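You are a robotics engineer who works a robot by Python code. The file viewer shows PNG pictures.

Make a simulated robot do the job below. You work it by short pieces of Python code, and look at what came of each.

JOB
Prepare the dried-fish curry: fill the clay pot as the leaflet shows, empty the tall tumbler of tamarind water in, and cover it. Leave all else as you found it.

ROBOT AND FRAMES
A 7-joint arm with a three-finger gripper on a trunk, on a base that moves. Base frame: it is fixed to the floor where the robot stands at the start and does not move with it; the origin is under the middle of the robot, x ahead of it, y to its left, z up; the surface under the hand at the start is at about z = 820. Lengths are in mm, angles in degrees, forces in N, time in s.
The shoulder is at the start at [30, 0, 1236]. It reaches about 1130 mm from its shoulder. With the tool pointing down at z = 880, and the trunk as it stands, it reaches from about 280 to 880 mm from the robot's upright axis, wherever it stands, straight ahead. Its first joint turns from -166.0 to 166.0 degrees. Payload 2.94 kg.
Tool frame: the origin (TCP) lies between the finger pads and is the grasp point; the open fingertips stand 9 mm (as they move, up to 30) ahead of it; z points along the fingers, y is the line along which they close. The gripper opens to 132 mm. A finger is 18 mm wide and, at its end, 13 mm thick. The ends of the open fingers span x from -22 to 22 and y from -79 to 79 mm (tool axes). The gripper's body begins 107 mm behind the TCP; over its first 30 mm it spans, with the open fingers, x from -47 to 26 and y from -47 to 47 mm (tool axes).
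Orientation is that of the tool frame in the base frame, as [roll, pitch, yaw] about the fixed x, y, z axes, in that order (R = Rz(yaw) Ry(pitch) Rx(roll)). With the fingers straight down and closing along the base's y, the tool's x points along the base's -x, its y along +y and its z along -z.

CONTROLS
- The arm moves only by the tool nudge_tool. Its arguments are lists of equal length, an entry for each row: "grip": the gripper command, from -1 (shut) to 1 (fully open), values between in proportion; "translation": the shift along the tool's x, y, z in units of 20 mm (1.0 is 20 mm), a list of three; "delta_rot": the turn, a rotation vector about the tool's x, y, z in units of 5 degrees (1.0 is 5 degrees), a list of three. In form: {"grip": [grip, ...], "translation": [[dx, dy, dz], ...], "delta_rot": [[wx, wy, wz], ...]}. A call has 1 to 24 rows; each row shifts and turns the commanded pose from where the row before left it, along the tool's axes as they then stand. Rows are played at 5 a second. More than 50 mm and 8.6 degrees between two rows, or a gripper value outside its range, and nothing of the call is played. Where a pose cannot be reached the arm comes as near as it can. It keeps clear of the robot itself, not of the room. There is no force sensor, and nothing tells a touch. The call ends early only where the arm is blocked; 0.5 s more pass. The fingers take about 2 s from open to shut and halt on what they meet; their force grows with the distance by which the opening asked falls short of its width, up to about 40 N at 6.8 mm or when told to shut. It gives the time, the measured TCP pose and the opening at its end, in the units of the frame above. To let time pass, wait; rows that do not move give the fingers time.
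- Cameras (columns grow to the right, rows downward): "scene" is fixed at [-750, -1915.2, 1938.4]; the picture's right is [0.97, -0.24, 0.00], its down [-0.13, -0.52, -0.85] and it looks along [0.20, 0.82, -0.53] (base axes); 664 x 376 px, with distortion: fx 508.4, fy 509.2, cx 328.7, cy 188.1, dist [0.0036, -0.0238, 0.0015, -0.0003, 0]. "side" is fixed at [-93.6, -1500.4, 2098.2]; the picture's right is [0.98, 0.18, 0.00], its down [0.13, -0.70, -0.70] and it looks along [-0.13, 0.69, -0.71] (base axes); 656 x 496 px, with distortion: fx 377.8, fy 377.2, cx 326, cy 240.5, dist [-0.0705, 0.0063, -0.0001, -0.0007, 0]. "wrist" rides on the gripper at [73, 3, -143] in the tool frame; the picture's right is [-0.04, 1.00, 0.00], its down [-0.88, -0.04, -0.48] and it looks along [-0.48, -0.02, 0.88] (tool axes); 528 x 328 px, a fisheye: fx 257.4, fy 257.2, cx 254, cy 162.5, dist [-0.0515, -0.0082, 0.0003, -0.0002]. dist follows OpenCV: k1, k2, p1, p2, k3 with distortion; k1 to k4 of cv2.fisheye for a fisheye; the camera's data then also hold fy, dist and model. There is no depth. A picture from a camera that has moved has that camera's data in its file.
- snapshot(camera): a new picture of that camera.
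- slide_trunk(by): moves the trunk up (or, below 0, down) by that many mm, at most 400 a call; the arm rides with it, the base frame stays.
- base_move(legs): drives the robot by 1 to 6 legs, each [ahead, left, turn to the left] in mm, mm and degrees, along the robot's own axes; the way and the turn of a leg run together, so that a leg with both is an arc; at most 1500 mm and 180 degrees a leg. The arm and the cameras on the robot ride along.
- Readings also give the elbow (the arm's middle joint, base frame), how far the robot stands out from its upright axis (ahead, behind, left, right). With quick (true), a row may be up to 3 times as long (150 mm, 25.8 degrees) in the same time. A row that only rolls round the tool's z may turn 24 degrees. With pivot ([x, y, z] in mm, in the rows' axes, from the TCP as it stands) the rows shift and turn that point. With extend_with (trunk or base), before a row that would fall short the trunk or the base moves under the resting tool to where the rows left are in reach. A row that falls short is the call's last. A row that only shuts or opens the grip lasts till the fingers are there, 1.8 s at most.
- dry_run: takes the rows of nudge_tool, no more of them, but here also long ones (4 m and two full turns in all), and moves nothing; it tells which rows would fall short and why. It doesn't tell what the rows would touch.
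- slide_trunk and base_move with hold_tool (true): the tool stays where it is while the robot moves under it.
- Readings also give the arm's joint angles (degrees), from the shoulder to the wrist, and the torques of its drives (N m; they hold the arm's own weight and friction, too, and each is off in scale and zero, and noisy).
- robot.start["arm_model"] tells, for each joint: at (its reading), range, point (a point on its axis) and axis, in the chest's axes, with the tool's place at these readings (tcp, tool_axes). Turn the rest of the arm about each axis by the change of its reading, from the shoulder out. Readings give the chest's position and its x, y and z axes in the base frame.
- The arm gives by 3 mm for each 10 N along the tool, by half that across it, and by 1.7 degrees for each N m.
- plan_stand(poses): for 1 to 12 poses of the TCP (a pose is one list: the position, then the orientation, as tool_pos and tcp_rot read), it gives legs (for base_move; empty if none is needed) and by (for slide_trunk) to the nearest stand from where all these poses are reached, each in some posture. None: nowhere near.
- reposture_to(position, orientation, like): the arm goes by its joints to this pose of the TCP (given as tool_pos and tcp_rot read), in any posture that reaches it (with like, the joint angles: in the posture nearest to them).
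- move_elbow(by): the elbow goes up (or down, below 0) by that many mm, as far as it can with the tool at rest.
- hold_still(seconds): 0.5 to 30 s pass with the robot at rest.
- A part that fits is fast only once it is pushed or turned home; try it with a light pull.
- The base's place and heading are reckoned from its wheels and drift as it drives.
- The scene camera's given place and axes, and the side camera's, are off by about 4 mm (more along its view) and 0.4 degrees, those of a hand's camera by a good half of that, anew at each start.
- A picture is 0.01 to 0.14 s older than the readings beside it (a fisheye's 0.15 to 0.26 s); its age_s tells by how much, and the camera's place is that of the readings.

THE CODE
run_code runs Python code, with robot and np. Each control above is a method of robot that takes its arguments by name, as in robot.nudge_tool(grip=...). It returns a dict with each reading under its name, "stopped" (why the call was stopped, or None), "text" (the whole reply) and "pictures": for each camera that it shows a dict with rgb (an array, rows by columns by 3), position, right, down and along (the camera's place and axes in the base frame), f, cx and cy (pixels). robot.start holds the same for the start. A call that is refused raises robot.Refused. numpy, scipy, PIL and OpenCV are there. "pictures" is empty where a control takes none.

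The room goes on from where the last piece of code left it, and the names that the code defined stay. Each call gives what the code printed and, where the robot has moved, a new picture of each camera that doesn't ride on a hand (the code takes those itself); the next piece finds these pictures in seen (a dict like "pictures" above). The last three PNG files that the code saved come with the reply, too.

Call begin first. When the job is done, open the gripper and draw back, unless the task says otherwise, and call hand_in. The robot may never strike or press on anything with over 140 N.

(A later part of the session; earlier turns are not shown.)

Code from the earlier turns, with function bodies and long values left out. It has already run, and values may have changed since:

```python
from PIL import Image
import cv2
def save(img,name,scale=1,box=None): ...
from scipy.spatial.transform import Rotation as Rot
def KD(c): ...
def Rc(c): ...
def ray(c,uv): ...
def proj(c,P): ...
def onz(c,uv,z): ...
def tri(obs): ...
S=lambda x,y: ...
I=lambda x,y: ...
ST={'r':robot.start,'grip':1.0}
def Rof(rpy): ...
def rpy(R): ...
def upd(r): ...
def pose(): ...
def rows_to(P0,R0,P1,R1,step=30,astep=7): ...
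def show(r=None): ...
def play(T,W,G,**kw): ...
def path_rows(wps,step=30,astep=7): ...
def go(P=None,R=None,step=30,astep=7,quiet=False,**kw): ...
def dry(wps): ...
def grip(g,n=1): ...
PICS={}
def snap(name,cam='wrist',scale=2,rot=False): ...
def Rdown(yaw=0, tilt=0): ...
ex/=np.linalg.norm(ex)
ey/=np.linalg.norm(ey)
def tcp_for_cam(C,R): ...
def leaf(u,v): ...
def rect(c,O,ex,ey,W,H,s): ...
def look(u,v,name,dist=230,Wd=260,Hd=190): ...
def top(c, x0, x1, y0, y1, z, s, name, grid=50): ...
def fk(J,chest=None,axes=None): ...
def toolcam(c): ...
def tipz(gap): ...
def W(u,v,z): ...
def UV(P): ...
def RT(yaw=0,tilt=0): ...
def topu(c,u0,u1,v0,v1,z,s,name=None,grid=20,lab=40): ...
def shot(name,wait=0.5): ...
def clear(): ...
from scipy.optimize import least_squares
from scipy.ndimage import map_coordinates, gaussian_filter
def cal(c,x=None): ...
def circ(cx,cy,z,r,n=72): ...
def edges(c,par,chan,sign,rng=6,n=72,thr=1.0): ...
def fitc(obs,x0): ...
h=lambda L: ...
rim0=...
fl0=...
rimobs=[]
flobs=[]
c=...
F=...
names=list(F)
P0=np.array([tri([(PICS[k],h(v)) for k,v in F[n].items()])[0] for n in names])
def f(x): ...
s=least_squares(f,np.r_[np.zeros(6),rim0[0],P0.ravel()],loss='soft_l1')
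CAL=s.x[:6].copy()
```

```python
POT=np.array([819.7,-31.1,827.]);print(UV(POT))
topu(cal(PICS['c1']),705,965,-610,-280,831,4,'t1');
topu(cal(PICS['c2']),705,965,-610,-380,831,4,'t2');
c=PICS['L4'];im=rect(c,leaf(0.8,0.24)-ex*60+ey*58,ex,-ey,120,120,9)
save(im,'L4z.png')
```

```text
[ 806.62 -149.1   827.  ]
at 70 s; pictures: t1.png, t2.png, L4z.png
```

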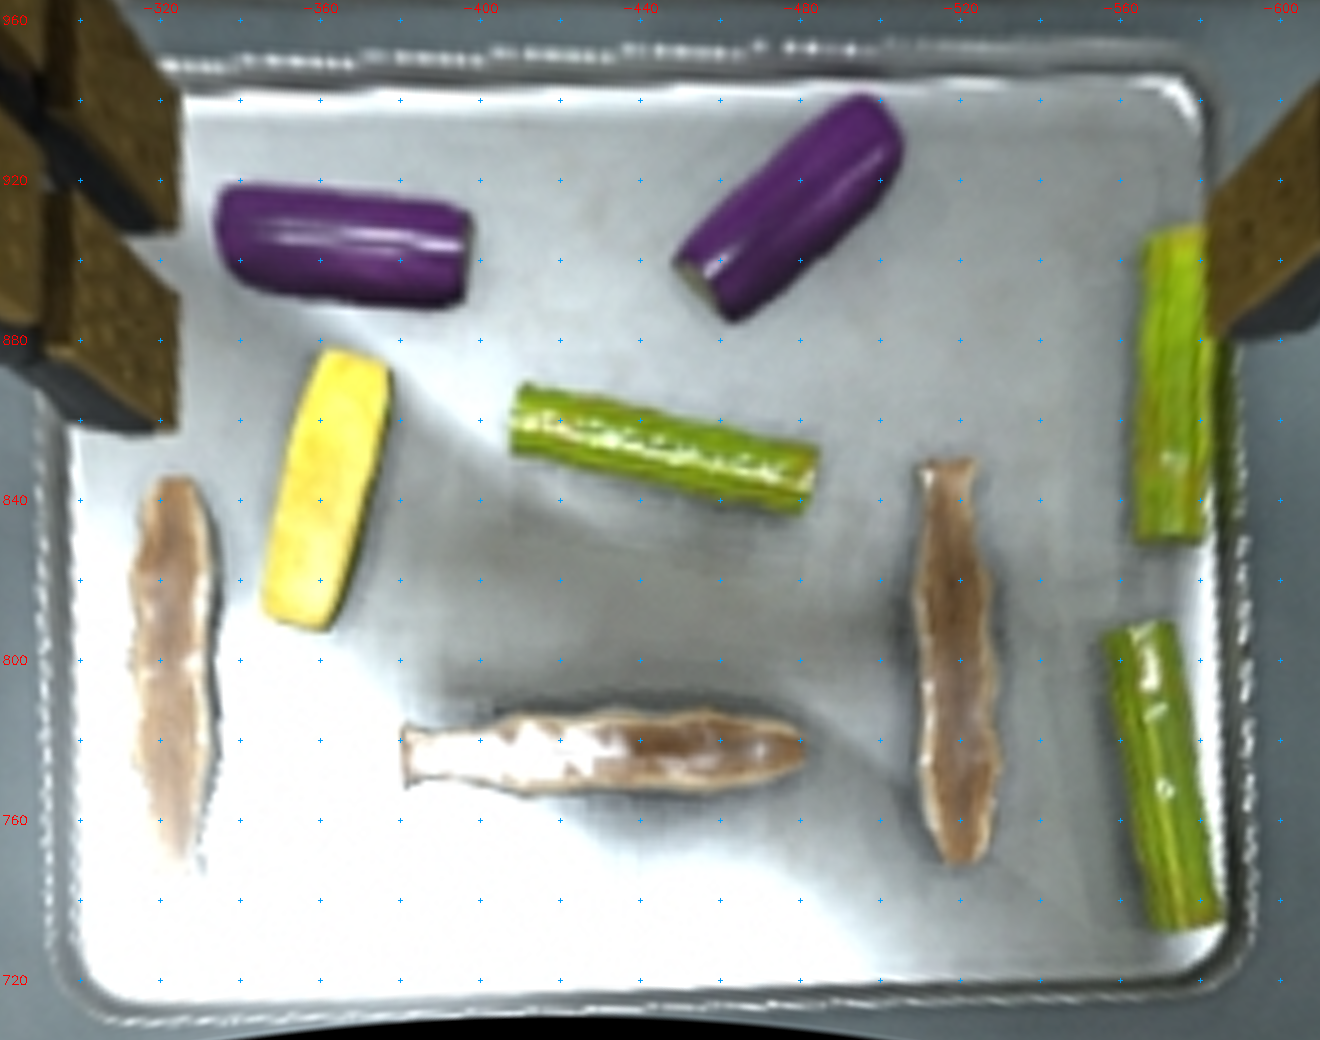

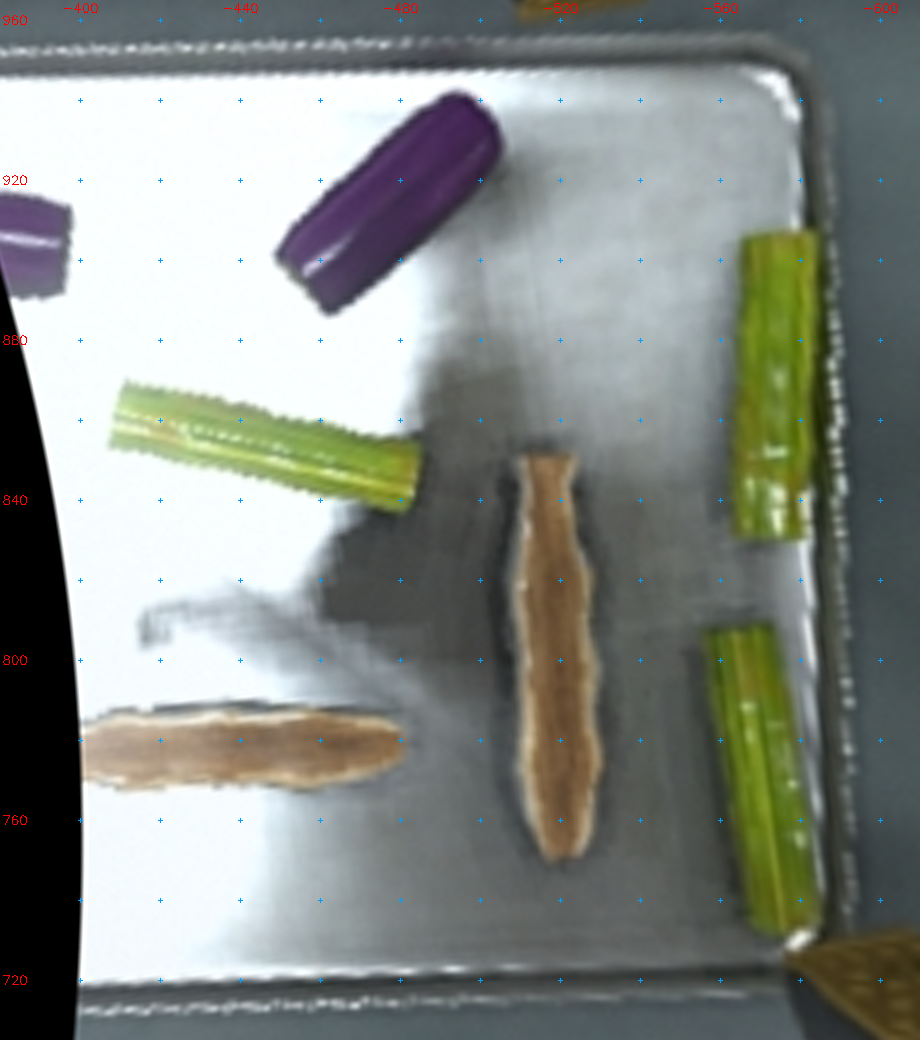

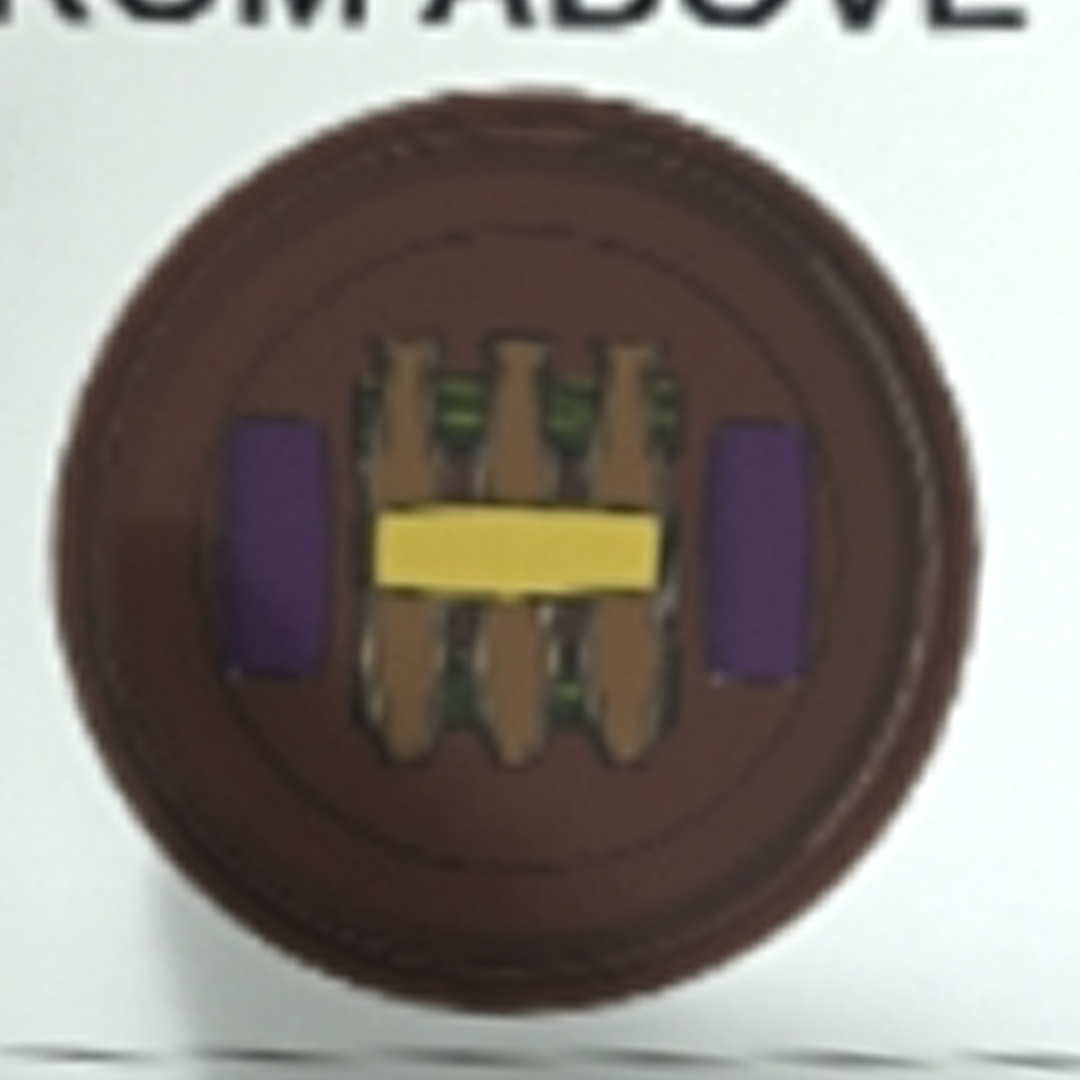

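```python
PU,PV=UV(POT)[:2]
def gap(mm,n=2):
    r=grip(np.clip(mm/66-1,-1,1),n); return r
def fine(P,R,tol=0.7,n=2,step=10):
    for i in range(n):
        P0,R0=pose()
        if np.linalg.norm(P0-P)<tol and np.degrees(Rot.from_matrix(R0.T@R).magnitude())<0.4: break
        go(P,R,step=step,quiet=True)
    st()
def st():
    P,R=pose();r=ST['r'];x=UV(-R[:,0]);z=UV(R[:,2])
    print('t',r['t'],'uvz',UV(P),'yaw %.1f'%np.degrees(np.arctan2(x[1],x[0])),'zdir',z,'gap',r['finger_gap'],'tq',r['joint torques'],r['stopped'] or '')
def foot(im,u1,v1,s,P=None,R=None,g=None,col=(255,0,0)):
    if P is None: P,R=pose()
    g=ST['r']['finger_gap'] if g is None else g
    for x0,x1,y0,y1 in [(4,22,g/2,g/2+13),(-22,-4,g/2,g/2+13),(-9,9,-g/2,-g/2-13)]:
        q=UV(np.array([P+R@[x,y,tipz(g)] for x,y in [(x0,y0),(x1,y0),(x1,y1),(x0,y1)]]))
        cv2.polylines(im,[np.c_[(v1-q[:,1])*s,(u1-q[:,0])*s].round().astype(np.int32)],True,col,1)
def check(name,z,half=70,s=5,ctr=None,wait=0.5):
    c=shot(name,wait);u,v=UV(pose()[0])[:2] if ctr is None else ctr
    im=topu(cal(c),u-half,u+half,v-half,v+half,z,s,grid=10,lab=20);foot(im,u+half,v+half,s)
    raw=np.array(Image.fromarray(c['rgb']).crop((144,30,384,270)).resize((im.shape[0],im.shape[0]),Image.BICUBIC))
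    save(np.hstack([im,raw]),name+'.png');return c
go(W(830,-300,1020),RT(0,0))
go(W(853.4,-445.4,980),RT(78.1,0))
gap(32)
go(W(853.4,-445.4,900),RT(78.1,0),step=20);fine(W(853.4,-445.4,900),RT(78.1,0))
check('k1',831);
im=topu(cal(PICS['p3']),705,965,-610,-280,829,3,'t3');
```

```text
t 73.0 pos [864.5, -178.7, 1021.4] rot [179.6, -0.1, -171.5] gap 131.4 J [-11.0, 39.0, 16.5, 70.7, 0.5, 53.5, 2.3] stop None
t 76.1 pos [909.2, -316.0, 979.5] rot [-179.8, -0.2, -93.8] gap 131.4 J [0.0, 45.8, 16.1, 64.3, -0.2, 53.3, -86.1] stop None
t 78.0 pos [909.6, -316.5, 980.0] rot [180.0, -0.3, -93.8] gap 31.5 J [0.0, 46.0, 15.9, 64.1, -0.1, 53.7, -86.2] stop None
t 79.5 pos [907.5, -317.3, 899.7] rot [-179.7, 0.2, -93.8] gap 31.5 J [0.2, 51.3, 18.2, 62.3, 0.3, 47.5, -86.6] stop None
t 80.7 uvz [ 852.24 -446.    900.7 ] yaw 78.3 zdir [ 0. -0. -1.] gap 31.5 tq [1.39, -38.52, -26.6, -10.08, -0.06, -0.05, 0.14]
at 81 s; pictures: scene, side, k1.png, t3.png
```

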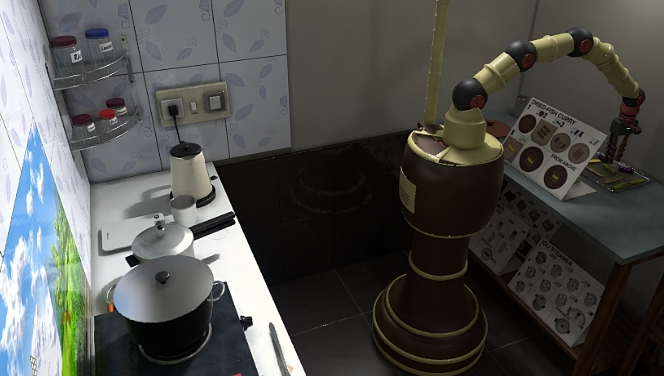

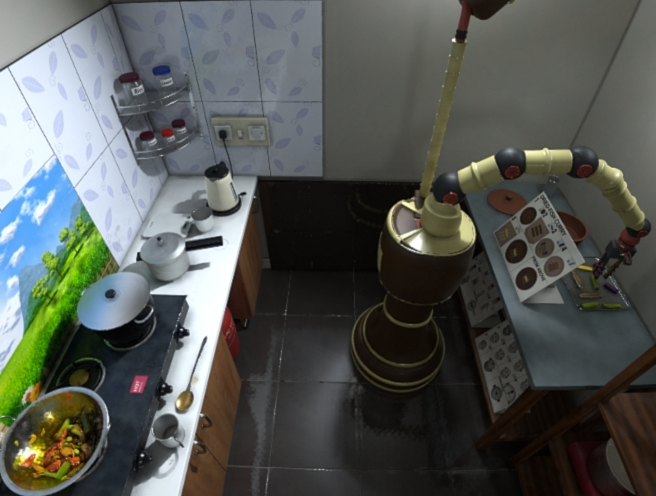

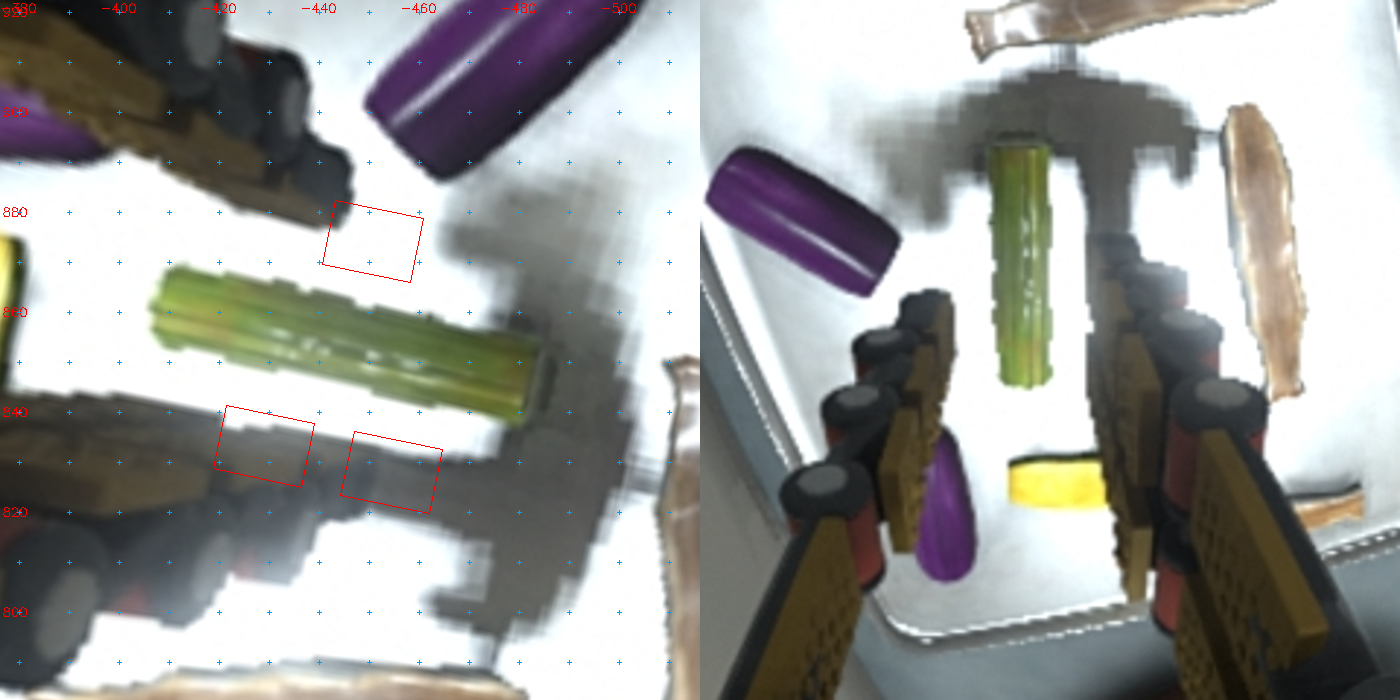

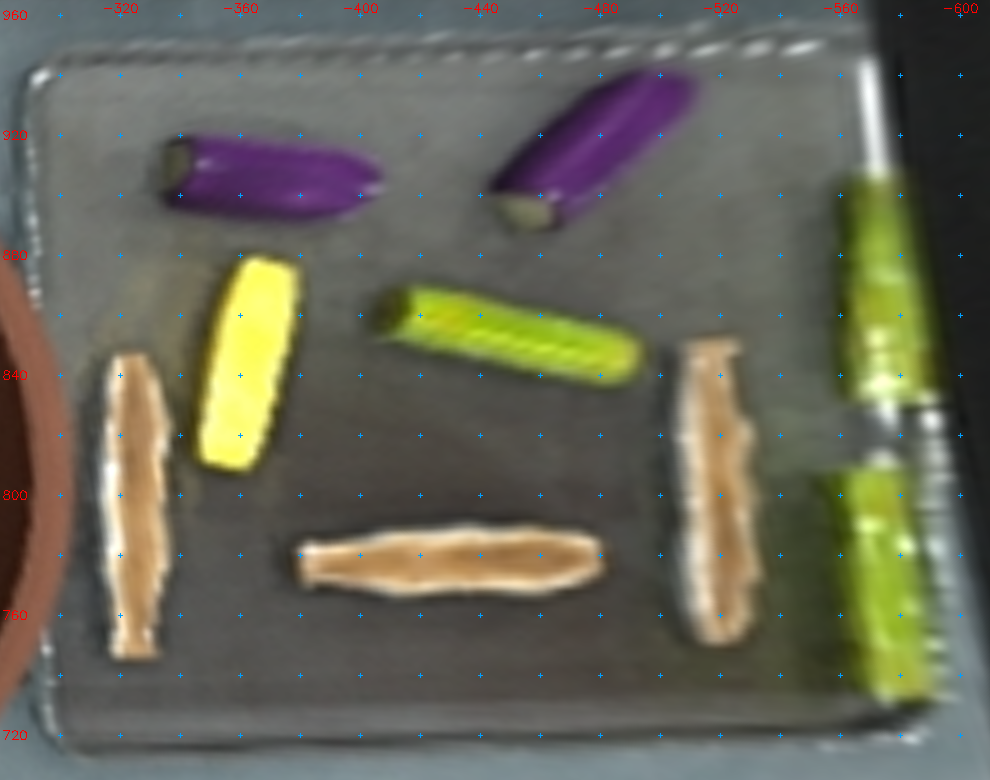

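```python
def rel(d,step=10,quiet=False,n0=0):
    P,R=pose();d=W(*d);n=int(max(1,np.ceil(np.linalg.norm(d)/step)))
    T=[(R.T@d/n/20).tolist()]*n+[[0,0,0]]*n0
    r=play(T,[[0,0,0]]*len(T),[ST['grip']]*len(T))
    if not quiet: st()
    return r
go(W(853.2,-445.2,860),RT(78.1,0),step=10);st()
for i in range(8):
    rel((0,0,-1.2))
    if ST['r']['joint torques'][1]>-33: break
```

```text
t 82.6 pos [908.5, -317.3, 859.5] rot [179.7, 0.1, -93.8] gap 31.5 J [0.2, 55.5, 18.5, 59.7, 0.2, 46.2, -86.4] stop None
t 82.6 uvz [ 853.18 -445.12  859.5 ] yaw 77.9 zdir [-0.  0. -1.] gap 31.5 tq [1.08, -40.85, -26.18, -8.85, 0.13, -0.03, 0.36] 
t 83.0 uvz [ 855.28 -445.94  856.3 ] yaw 77.9 zdir [-0.  0. -1.] gap 31.5 tq [1.3, -40.24, -26.13, -9.08, 0.06, -0.03, 0.25] 
t 83.5 uvz [ 852.91 -444.88  856.2 ] yaw 77.9 zdir [-0.  0. -1.] gap 31.5 tq [0.63, -39.86, -26.04, -9.62, 0.12, -0.19, 0.3] 
t 83.9 uvz [ 854.05 -446.77  856.  ] yaw 77.9 zdir [-0.  0. -1.] gap 31.5 tq [1.01, -39.4, -25.65, -9.48, 0.09, -0.1, 0.28] 
t 84.3 uvz [ 853.46 -445.27  854.8 ] yaw 77.9 zdir [-0.  0. -1.] gap 31.5 tq [1.12, -40.22, -26.21, -9.48, 0.06, -0.23, 0.13] 
t 84.6 uvz [ 853.56 -445.28  854.3 ] yaw 77.9 zdir [-0.  0. -1.] gap 31.5 tq [0.64, -38.85, -25.94, -9.06, 0.01, -0.15, 0.34] 
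t 84.9 uvz [ 853.66 -445.3   854.3 ] yaw 77.7 zdir [ 0.  0. -1.] gap 31.5 tq [0.83, -36.33, -24.14, -8.68, -0.06, -0.28, 0.26] 
t 85.2 uvz [ 853.66 -445.3   854.3 ] yaw 77.7 zdir [-0.  0. -1.] gap 31.5 tq [0.86, -35.08, -23.94, -8.7, 0.04, -0.44, 0.23] 
t 85.5 uvz [ 853.76 -445.31  854.3 ] yaw 77.7 zdir [-0.  0. -1.] gap 31.5 tq [0.81, -34.59, -22.46, -7.94, -0.01, -0.56, 0.2]
at 86 s; pictures: scene, side
```

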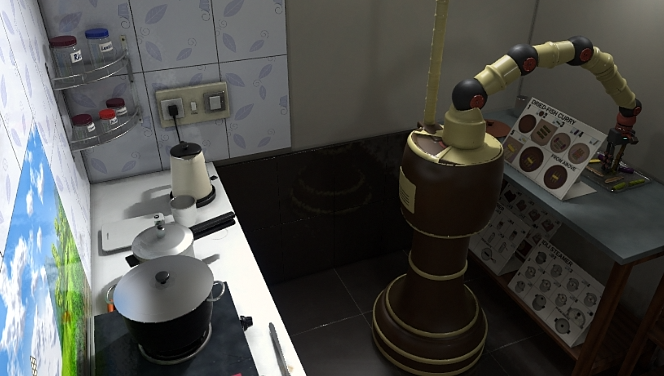

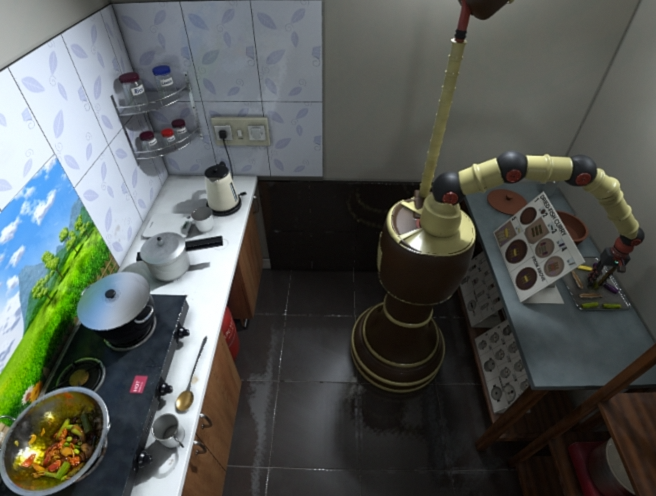

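```python
rel((0,0,6.5),n0=1)
gap(13,3)
check('k1',831)
rel((0,0,40),step=10)
check('k2',871);
```

```text
t 86.4 uvz [ 853.84 -446.84  854.9 ] yaw 77.7 zdir [-0.  0. -1.] gap 31.5 tq [0.79, -38.71, -25.79, -9.11, 0.11, 0.0, 0.19] 
t 87.7 pos [909.3, -318.6, 855.1] rot [179.8, -0.1, -93.8] gap 16.4 J [0.1, 55.8, 18.5, 59.4, 0.0, 46.2, -86.1] stop None
t 89.4 uvz [ 853.77 -445.21  894.9 ] yaw 77.9 zdir [-0. -0. -1.] gap 16.4 tq [0.52, -38.15, -26.95, -9.96, -0.18, 0.07, 0.2]
at 90 s; pictures: scene, side, k1.png, k2.png
```

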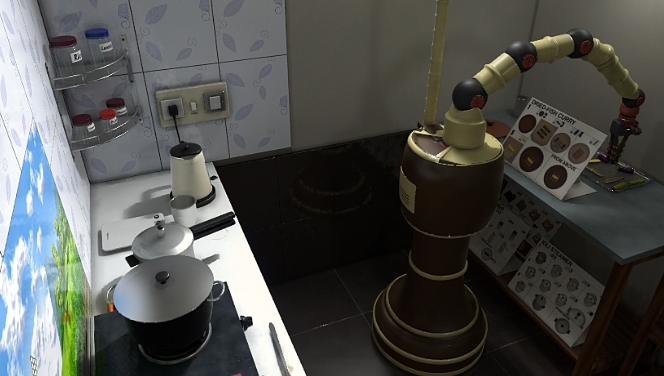

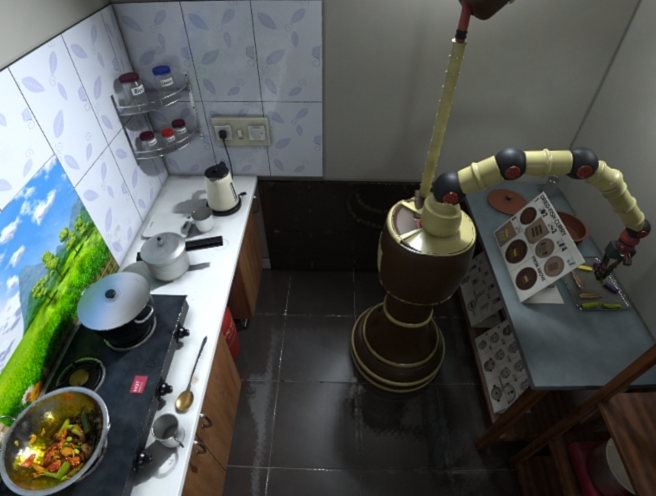

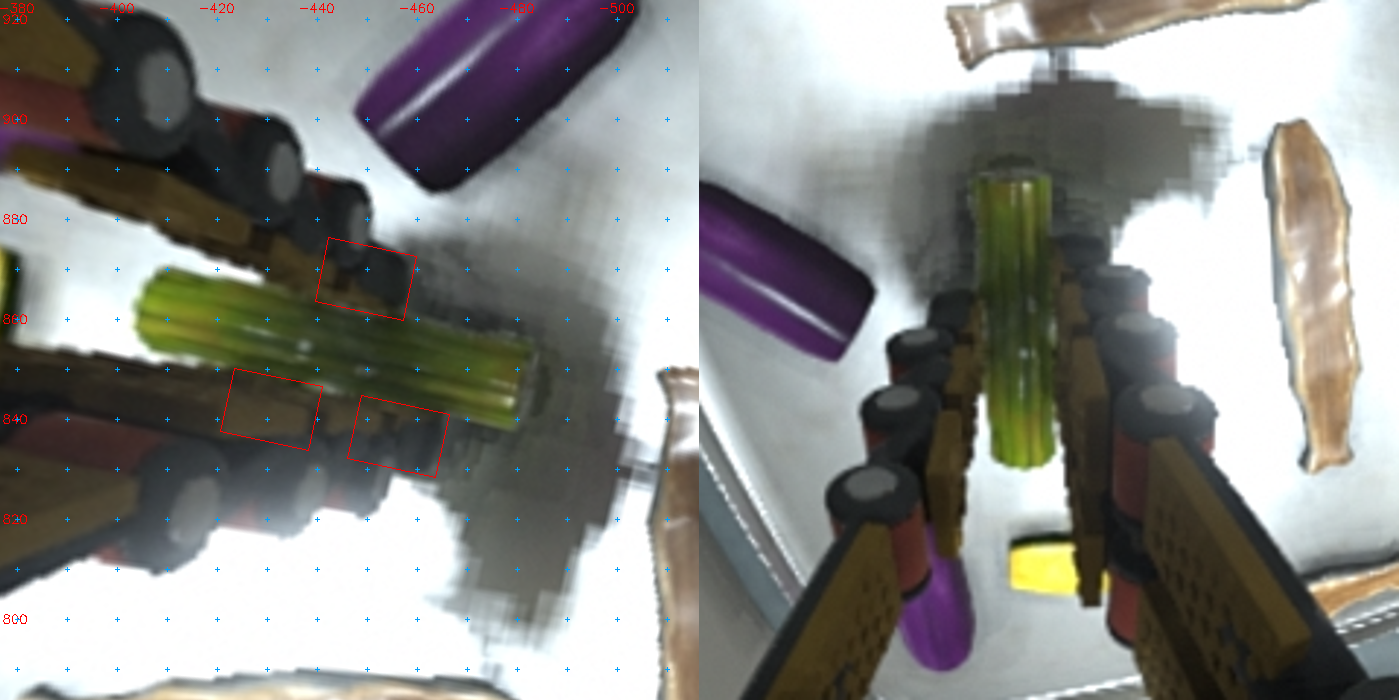

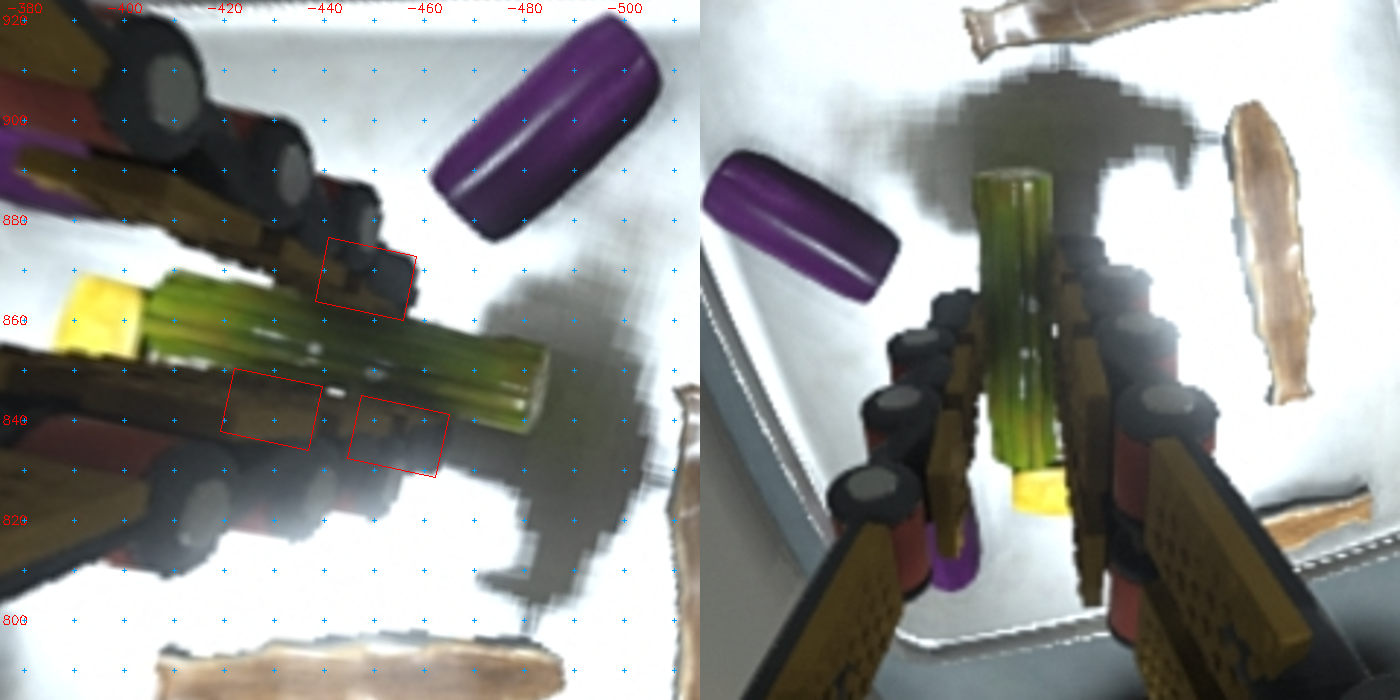

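```python
def via(wps,step=25,astep=7):
    T,Wr=path_rows(wps,step,astep)
    r=play(T,Wr,[ST['grip']]*len(T)); st(); return r
def tq(): t=ST['r']['joint torques'];return t[1]+t[2]
def touch(zmin,d=1.2,thr=3.5):
    base=[]
    for i in range(25):
        rel((0,0,-d),quiet=True);z=pose()[0][2];t=tq();print('  z %.1f tq %.1f'%(z,t),end=';')
        if len(base)>=2 and t>np.median(base)+thr: print(' touch');break
        base.append(t)
        if z<=zmin: print(' zmin');break
    st()
via([(W(853,-445,965),None),(W(PU,PV-1,965),RT(90,0))])
go(W(PU,PV-1,868),RT(90,0),step=15,quiet=True);fine(W(PU,PV-1,866),RT(90,0))
touch(855)
check('k1',837,half=90,s=4,ctr=(PU,PV));
```

```text
t 93.5 uvz [ 806.6  -151.32  966.9 ] yaw 89.8 zdir [ 0.  0. -1.] gap 16.4 tq [0.6, -37.22, -25.36, -9.63, 0.15, -0.07, 0.31] 
t 96.5 uvz [ 805.68 -149.37  867.2 ] yaw 89.9 zdir [-0. -0. -1.] gap 16.4 tq [1.44, -37.52, -26.23, -9.31, 0.04, -0.04, 0.22] 
  z 865.9 tq -64.3;  z 864.5 tq -63.4;  z 863.2 tq -64.0;  z 862.1 tq -64.1;  z 861.5 tq -65.1;  z 859.0 tq -63.4;  z 857.9 tq -64.1;  z 857.5 tq -61.5;  z 857.4 tq -60.4; touch
t 100.8 uvz [ 806.44 -149.68  857.4 ] yaw 89.9 zdir [-0. -0. -1.] gap 16.4 tq [0.5, -35.79, -24.63, -8.65, 0.16, -0.22, 0.24]
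at 101 s; pictures: scene, side, k1.png
```

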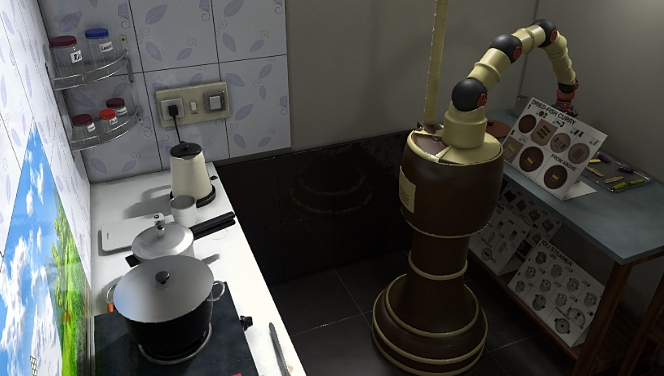

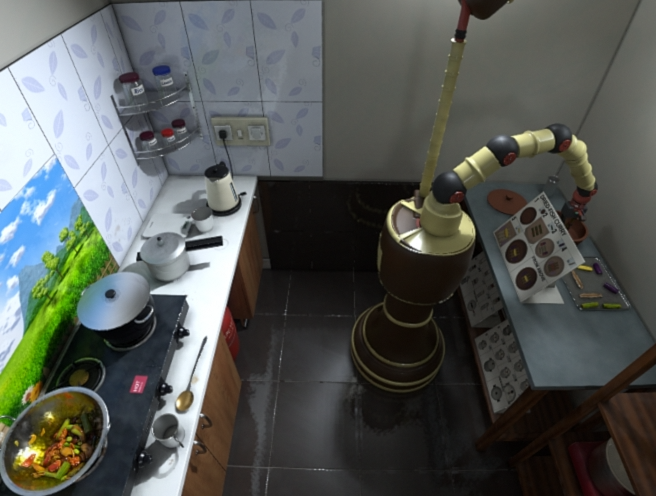

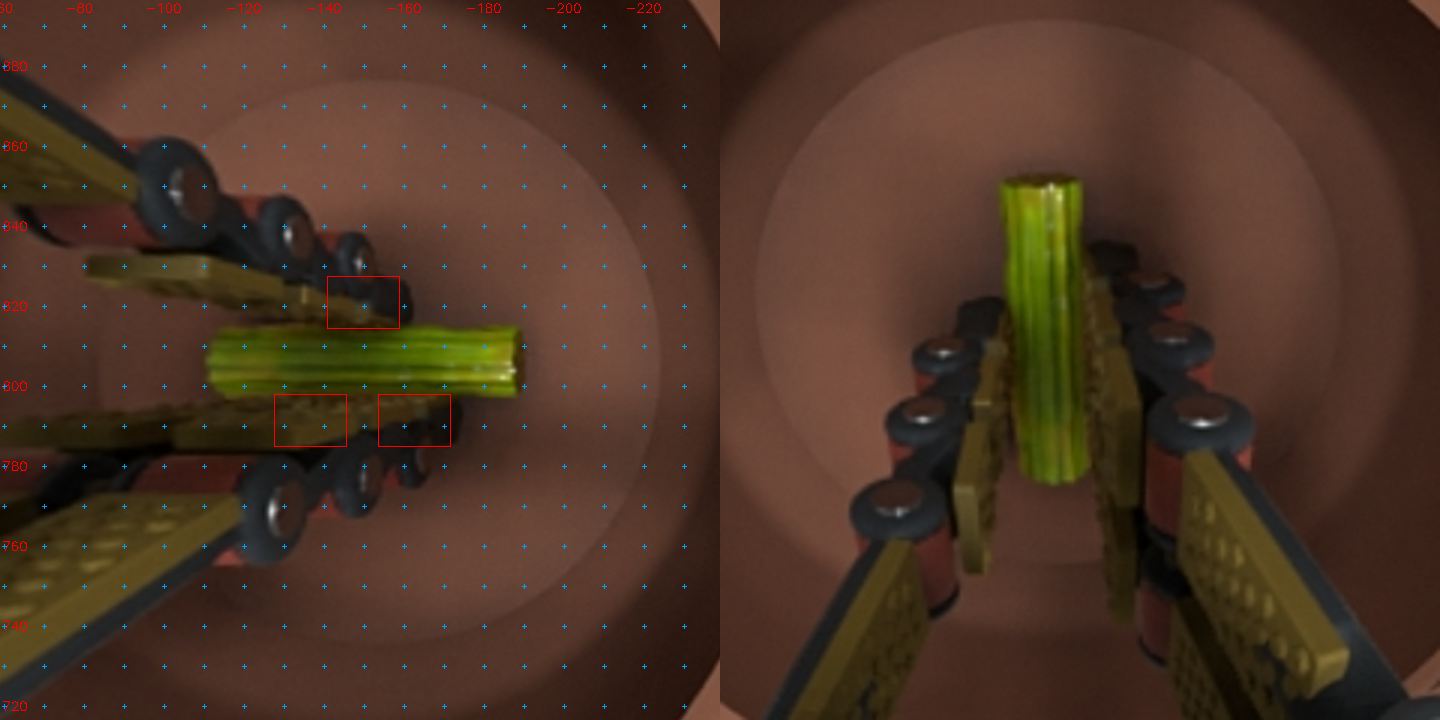

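```python
rel((0,0,2.0),quiet=True)
gap(25,3)
rel((0,0,25),step=6)
go(W(PU,PV,965),RT(90,0),quiet=True)
gap(60,1)
check('k1',837,half=90,s=4,ctr=(PU,PV))
via([(W(830,-450,965),RT(0,0)),(W(868,-572,920),RT(0,0))])
check('k2',834,half=70,s=5)
via([(W(775,-572,920),RT(0,0))])
check('k3',834,half=70,s=5);print(clear())
```

```text
t 102.9 pos [819.4, -31.9, 858.4] rot [180.0, 0.4, -82.0] gap 25.0 J [-23.3, 50.0, 22.5, 65.2, 0.5, 41.8, -75.2] stop None
t 104.4 uvz [ 805.55 -150.26  883.6 ] yaw 89.7 zdir [ 0.    0.01 -1.  ] gap 25.0 tq [1.31, -37.18, -25.96, -8.75, 0.03, -0.01, 0.28] 
t 106.5 pos [820.4, -31.0, 964.6] rot [-179.9, -0.3, -81.7] gap 59.7 J [-23.6, 41.8, 20.2, 68.3, -0.4, 49.3, -74.5] stop None
t 112.0 uvz [ 869.9  -571.56  919.  ] yaw 0.3 zdir [-0. -0. -1.] gap 59.7 tq [2.04, -41.26, -27.27, -10.8, -0.02, -0.02, 0.37] 
t 114.4 uvz [ 773.94 -569.89  921.7 ] yaw -0.2 zdir [ 0. -0. -1.] gap 59.7 tq [1.99, -37.26, -26.35, -9.02, 0.06, 0.06, 0.33] 
148
at 115 s; pictures: scene, side, k1.png, k2.png, k3.png
```

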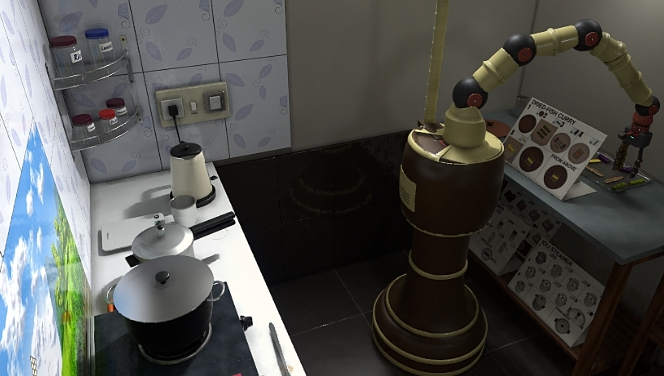

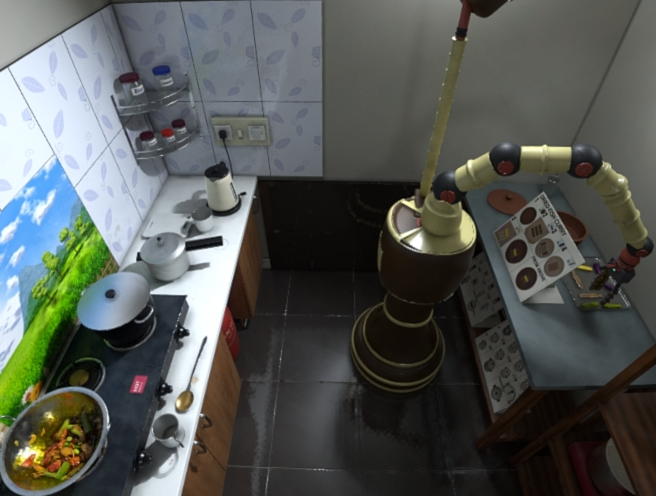

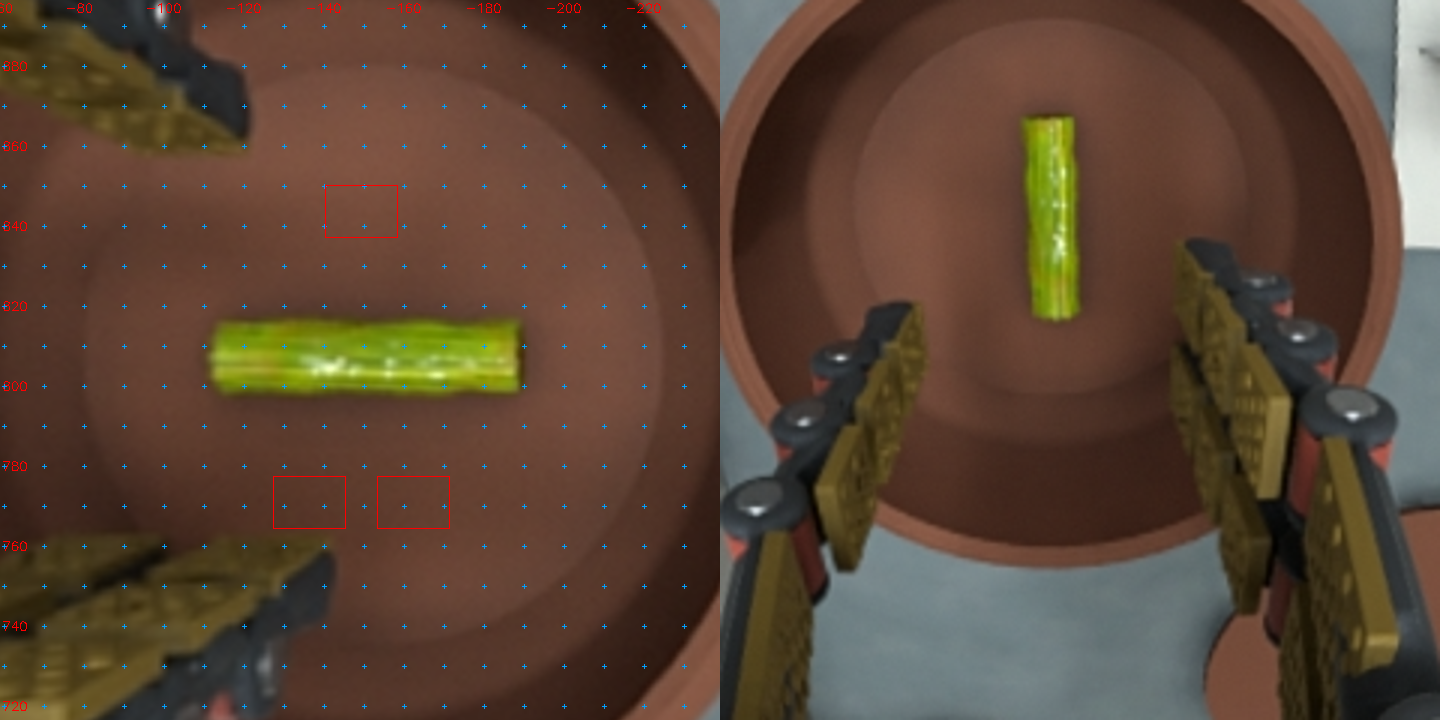

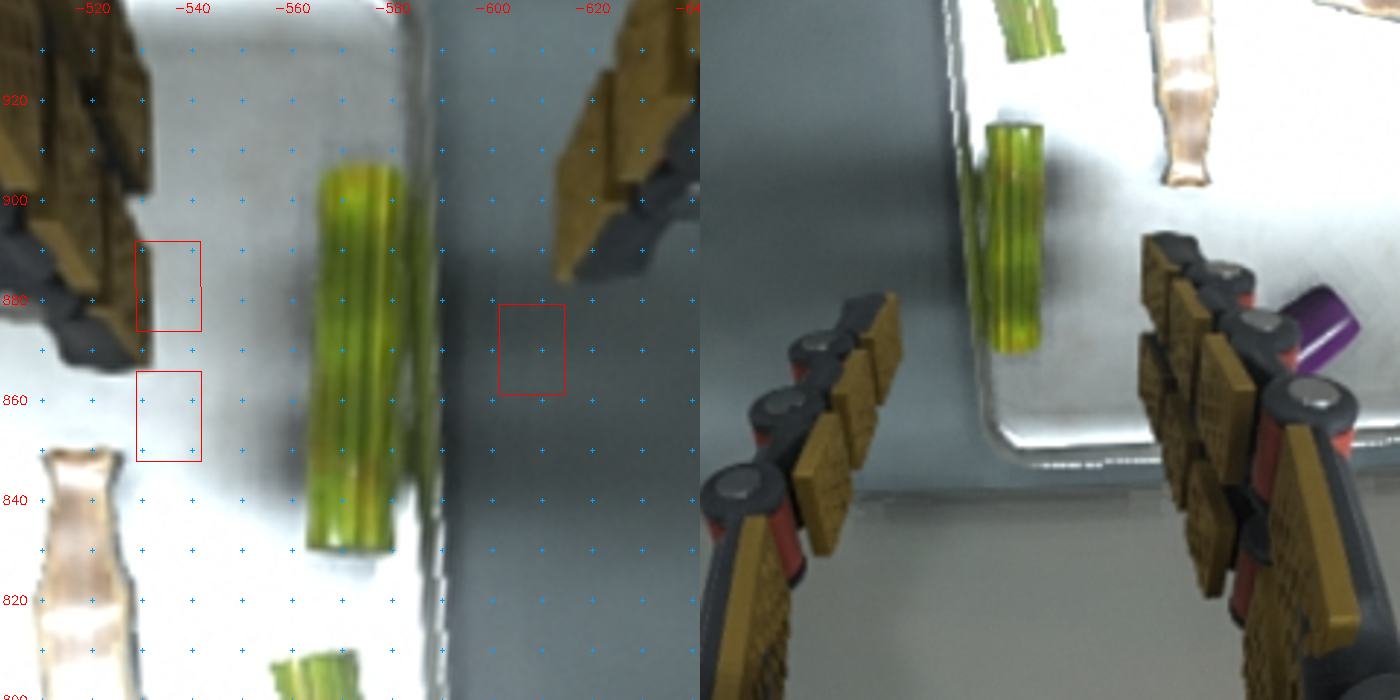

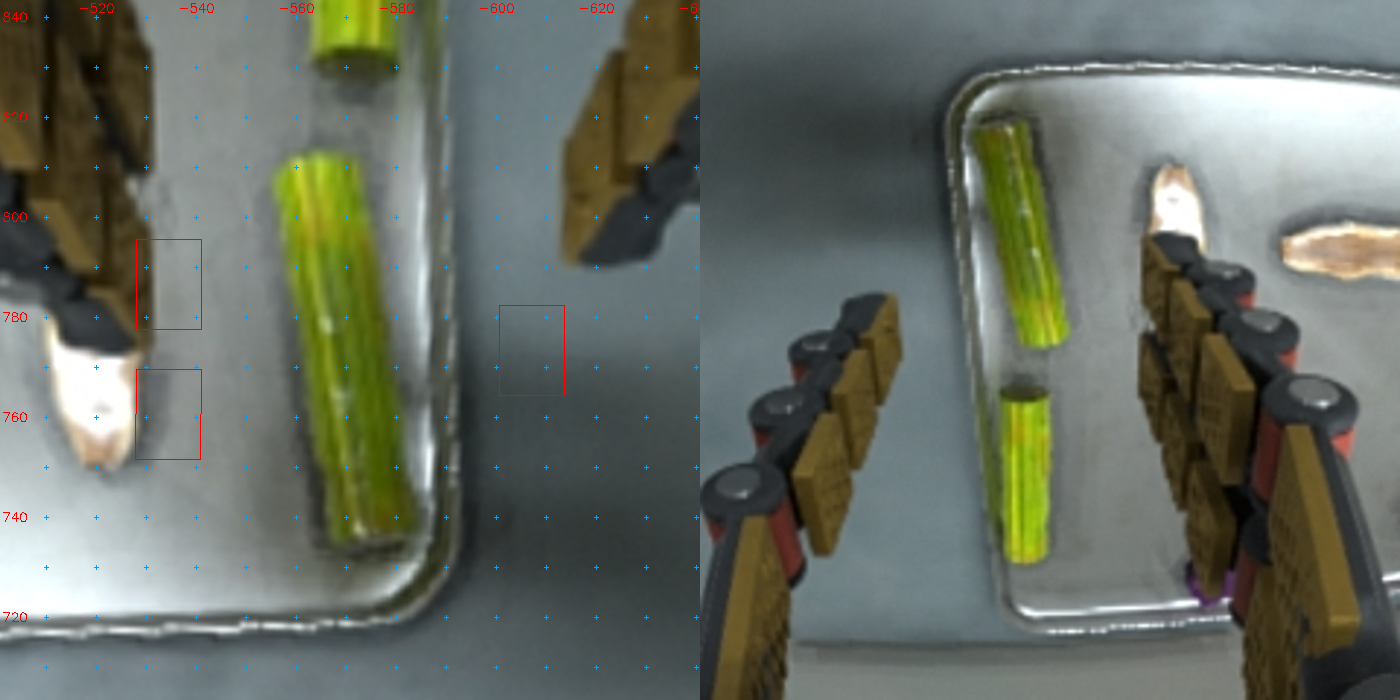

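```python
gap(28,2)
Pg=(772.5,-569.5);Rg=RT(8.8,0)
go(W(*Pg,875),Rg,step=10,quiet=True);fine(W(*Pg,872),Rg)
check('k1',834,half=60,s=6)
go(W(*Pg,867),Rg,step=10,quiet=True)
touch(857.5)
check('k2',834,half=60,s=6);
```

```text
t 116.9 pos [848.3, -453.4, 922.3] rot [-180.0, 0.1, -171.9] gap 27.4 J [11.4, 42.5, 23.8, 69.5, 0.1, 43.8, -19.6] stop None
t 119.5 uvz [ 773.39 -568.09  873.2 ] yaw 8.9 zdir [ 0.  0. -1.] gap 27.4 tq [0.83, -35.67, -24.68, -8.79, -0.03, -0.07, 0.24] 
  z 865.2 tq -61.9;  z 864.2 tq -62.1;  z 862.0 tq -61.6;  z 862.1 tq -61.7;  z 861.1 tq -62.2;  z 860.9 tq -58.8;  z 861.3 tq -56.9; touch
t 124.4 uvz [ 771.15 -569.59  861.3 ] yaw 8.4 zdir [ 0. -0. -1.] gap 27.4 tq [0.92, -32.87, -24.03, -7.73, 0.29, -0.63, 0.19]
at 125 s; pictures: scene, side, k1.png, k2.png
```

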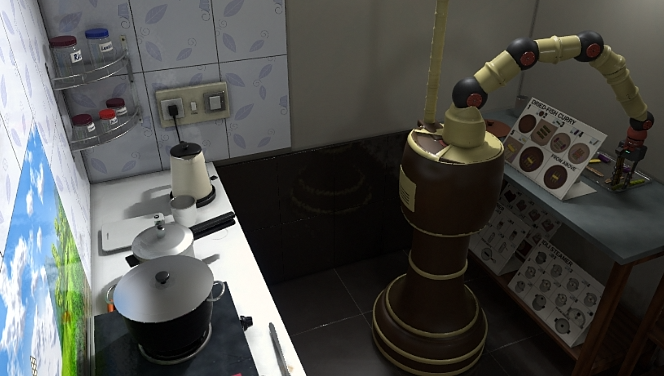

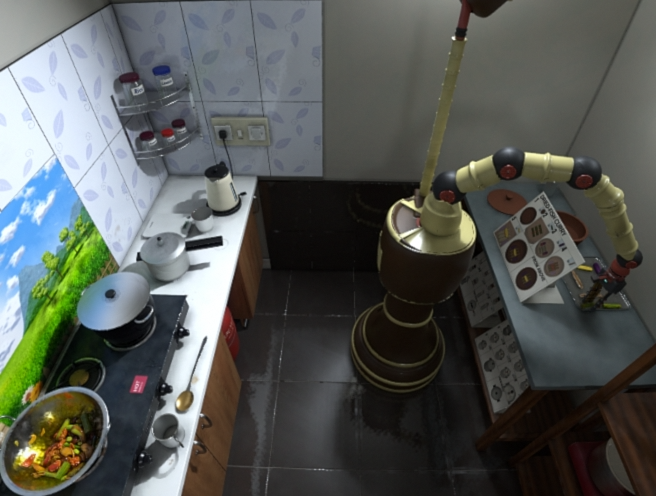

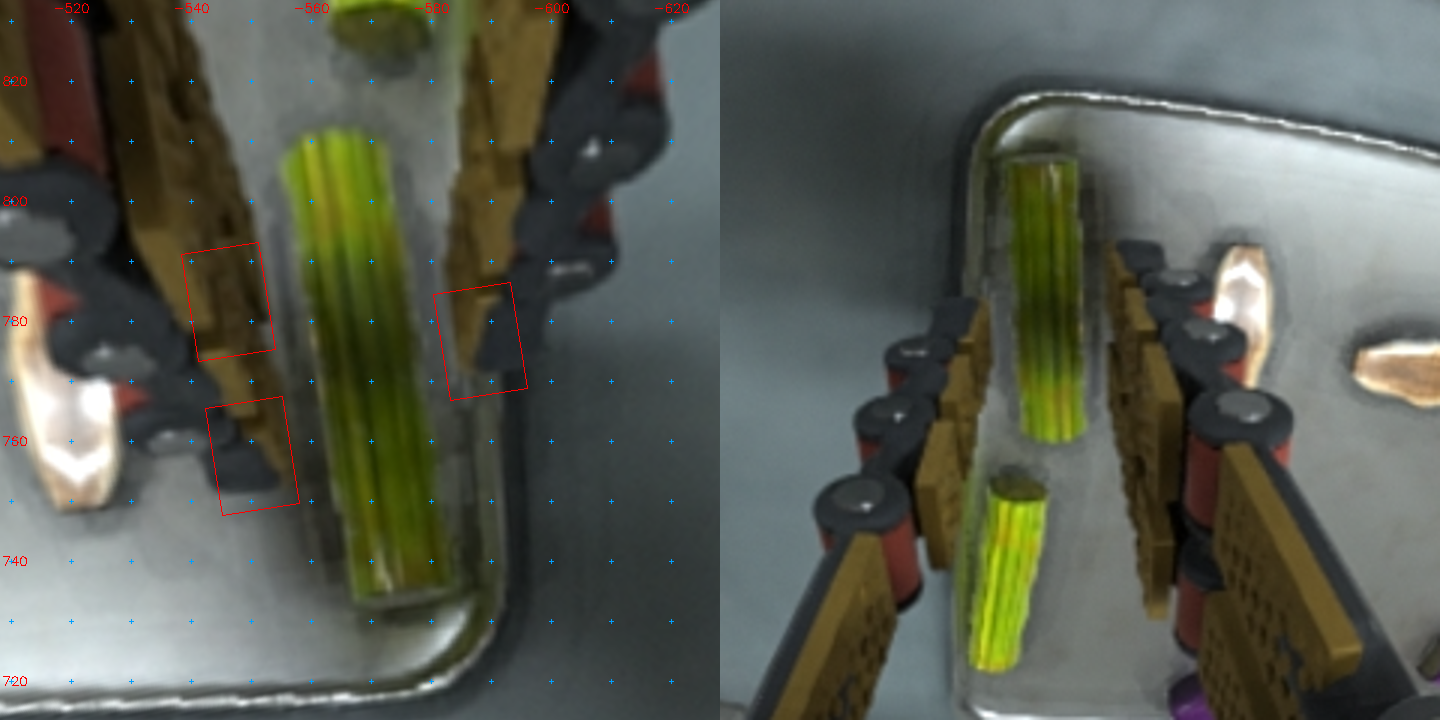

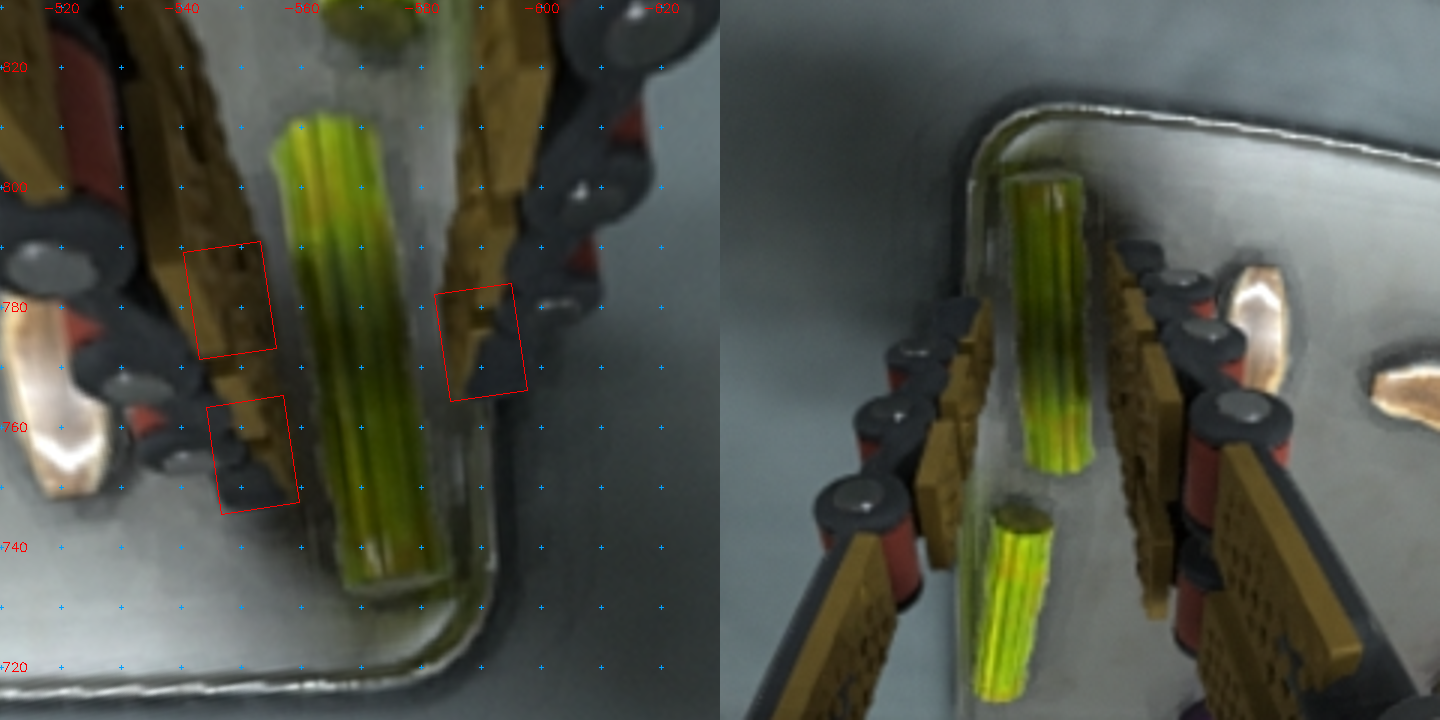

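```python
rel((0,0,3.0),quiet=True)
gap(20.5,2)
rel((-0.5,9.5,0),step=2.5,n0=1)
check('k1',834,half=60,s=6);
```

```text
t 126.5 pos [846.5, -452.0, 860.9] rot [180.0, -0.1, -163.2] gap 20.7 J [11.4, 47.4, 25.2, 67.2, 0.0, 39.9, -28.1] stop None
t 127.8 uvz [ 771.23 -559.39  862.7 ] yaw 8.5 zdir [-0. -0. -1.] gap 20.7 tq [1.68, -35.56, -25.81, -8.74, 0.17, 0.04, 0.17]
at 128 s; pictures: scene, side, k1.png
```

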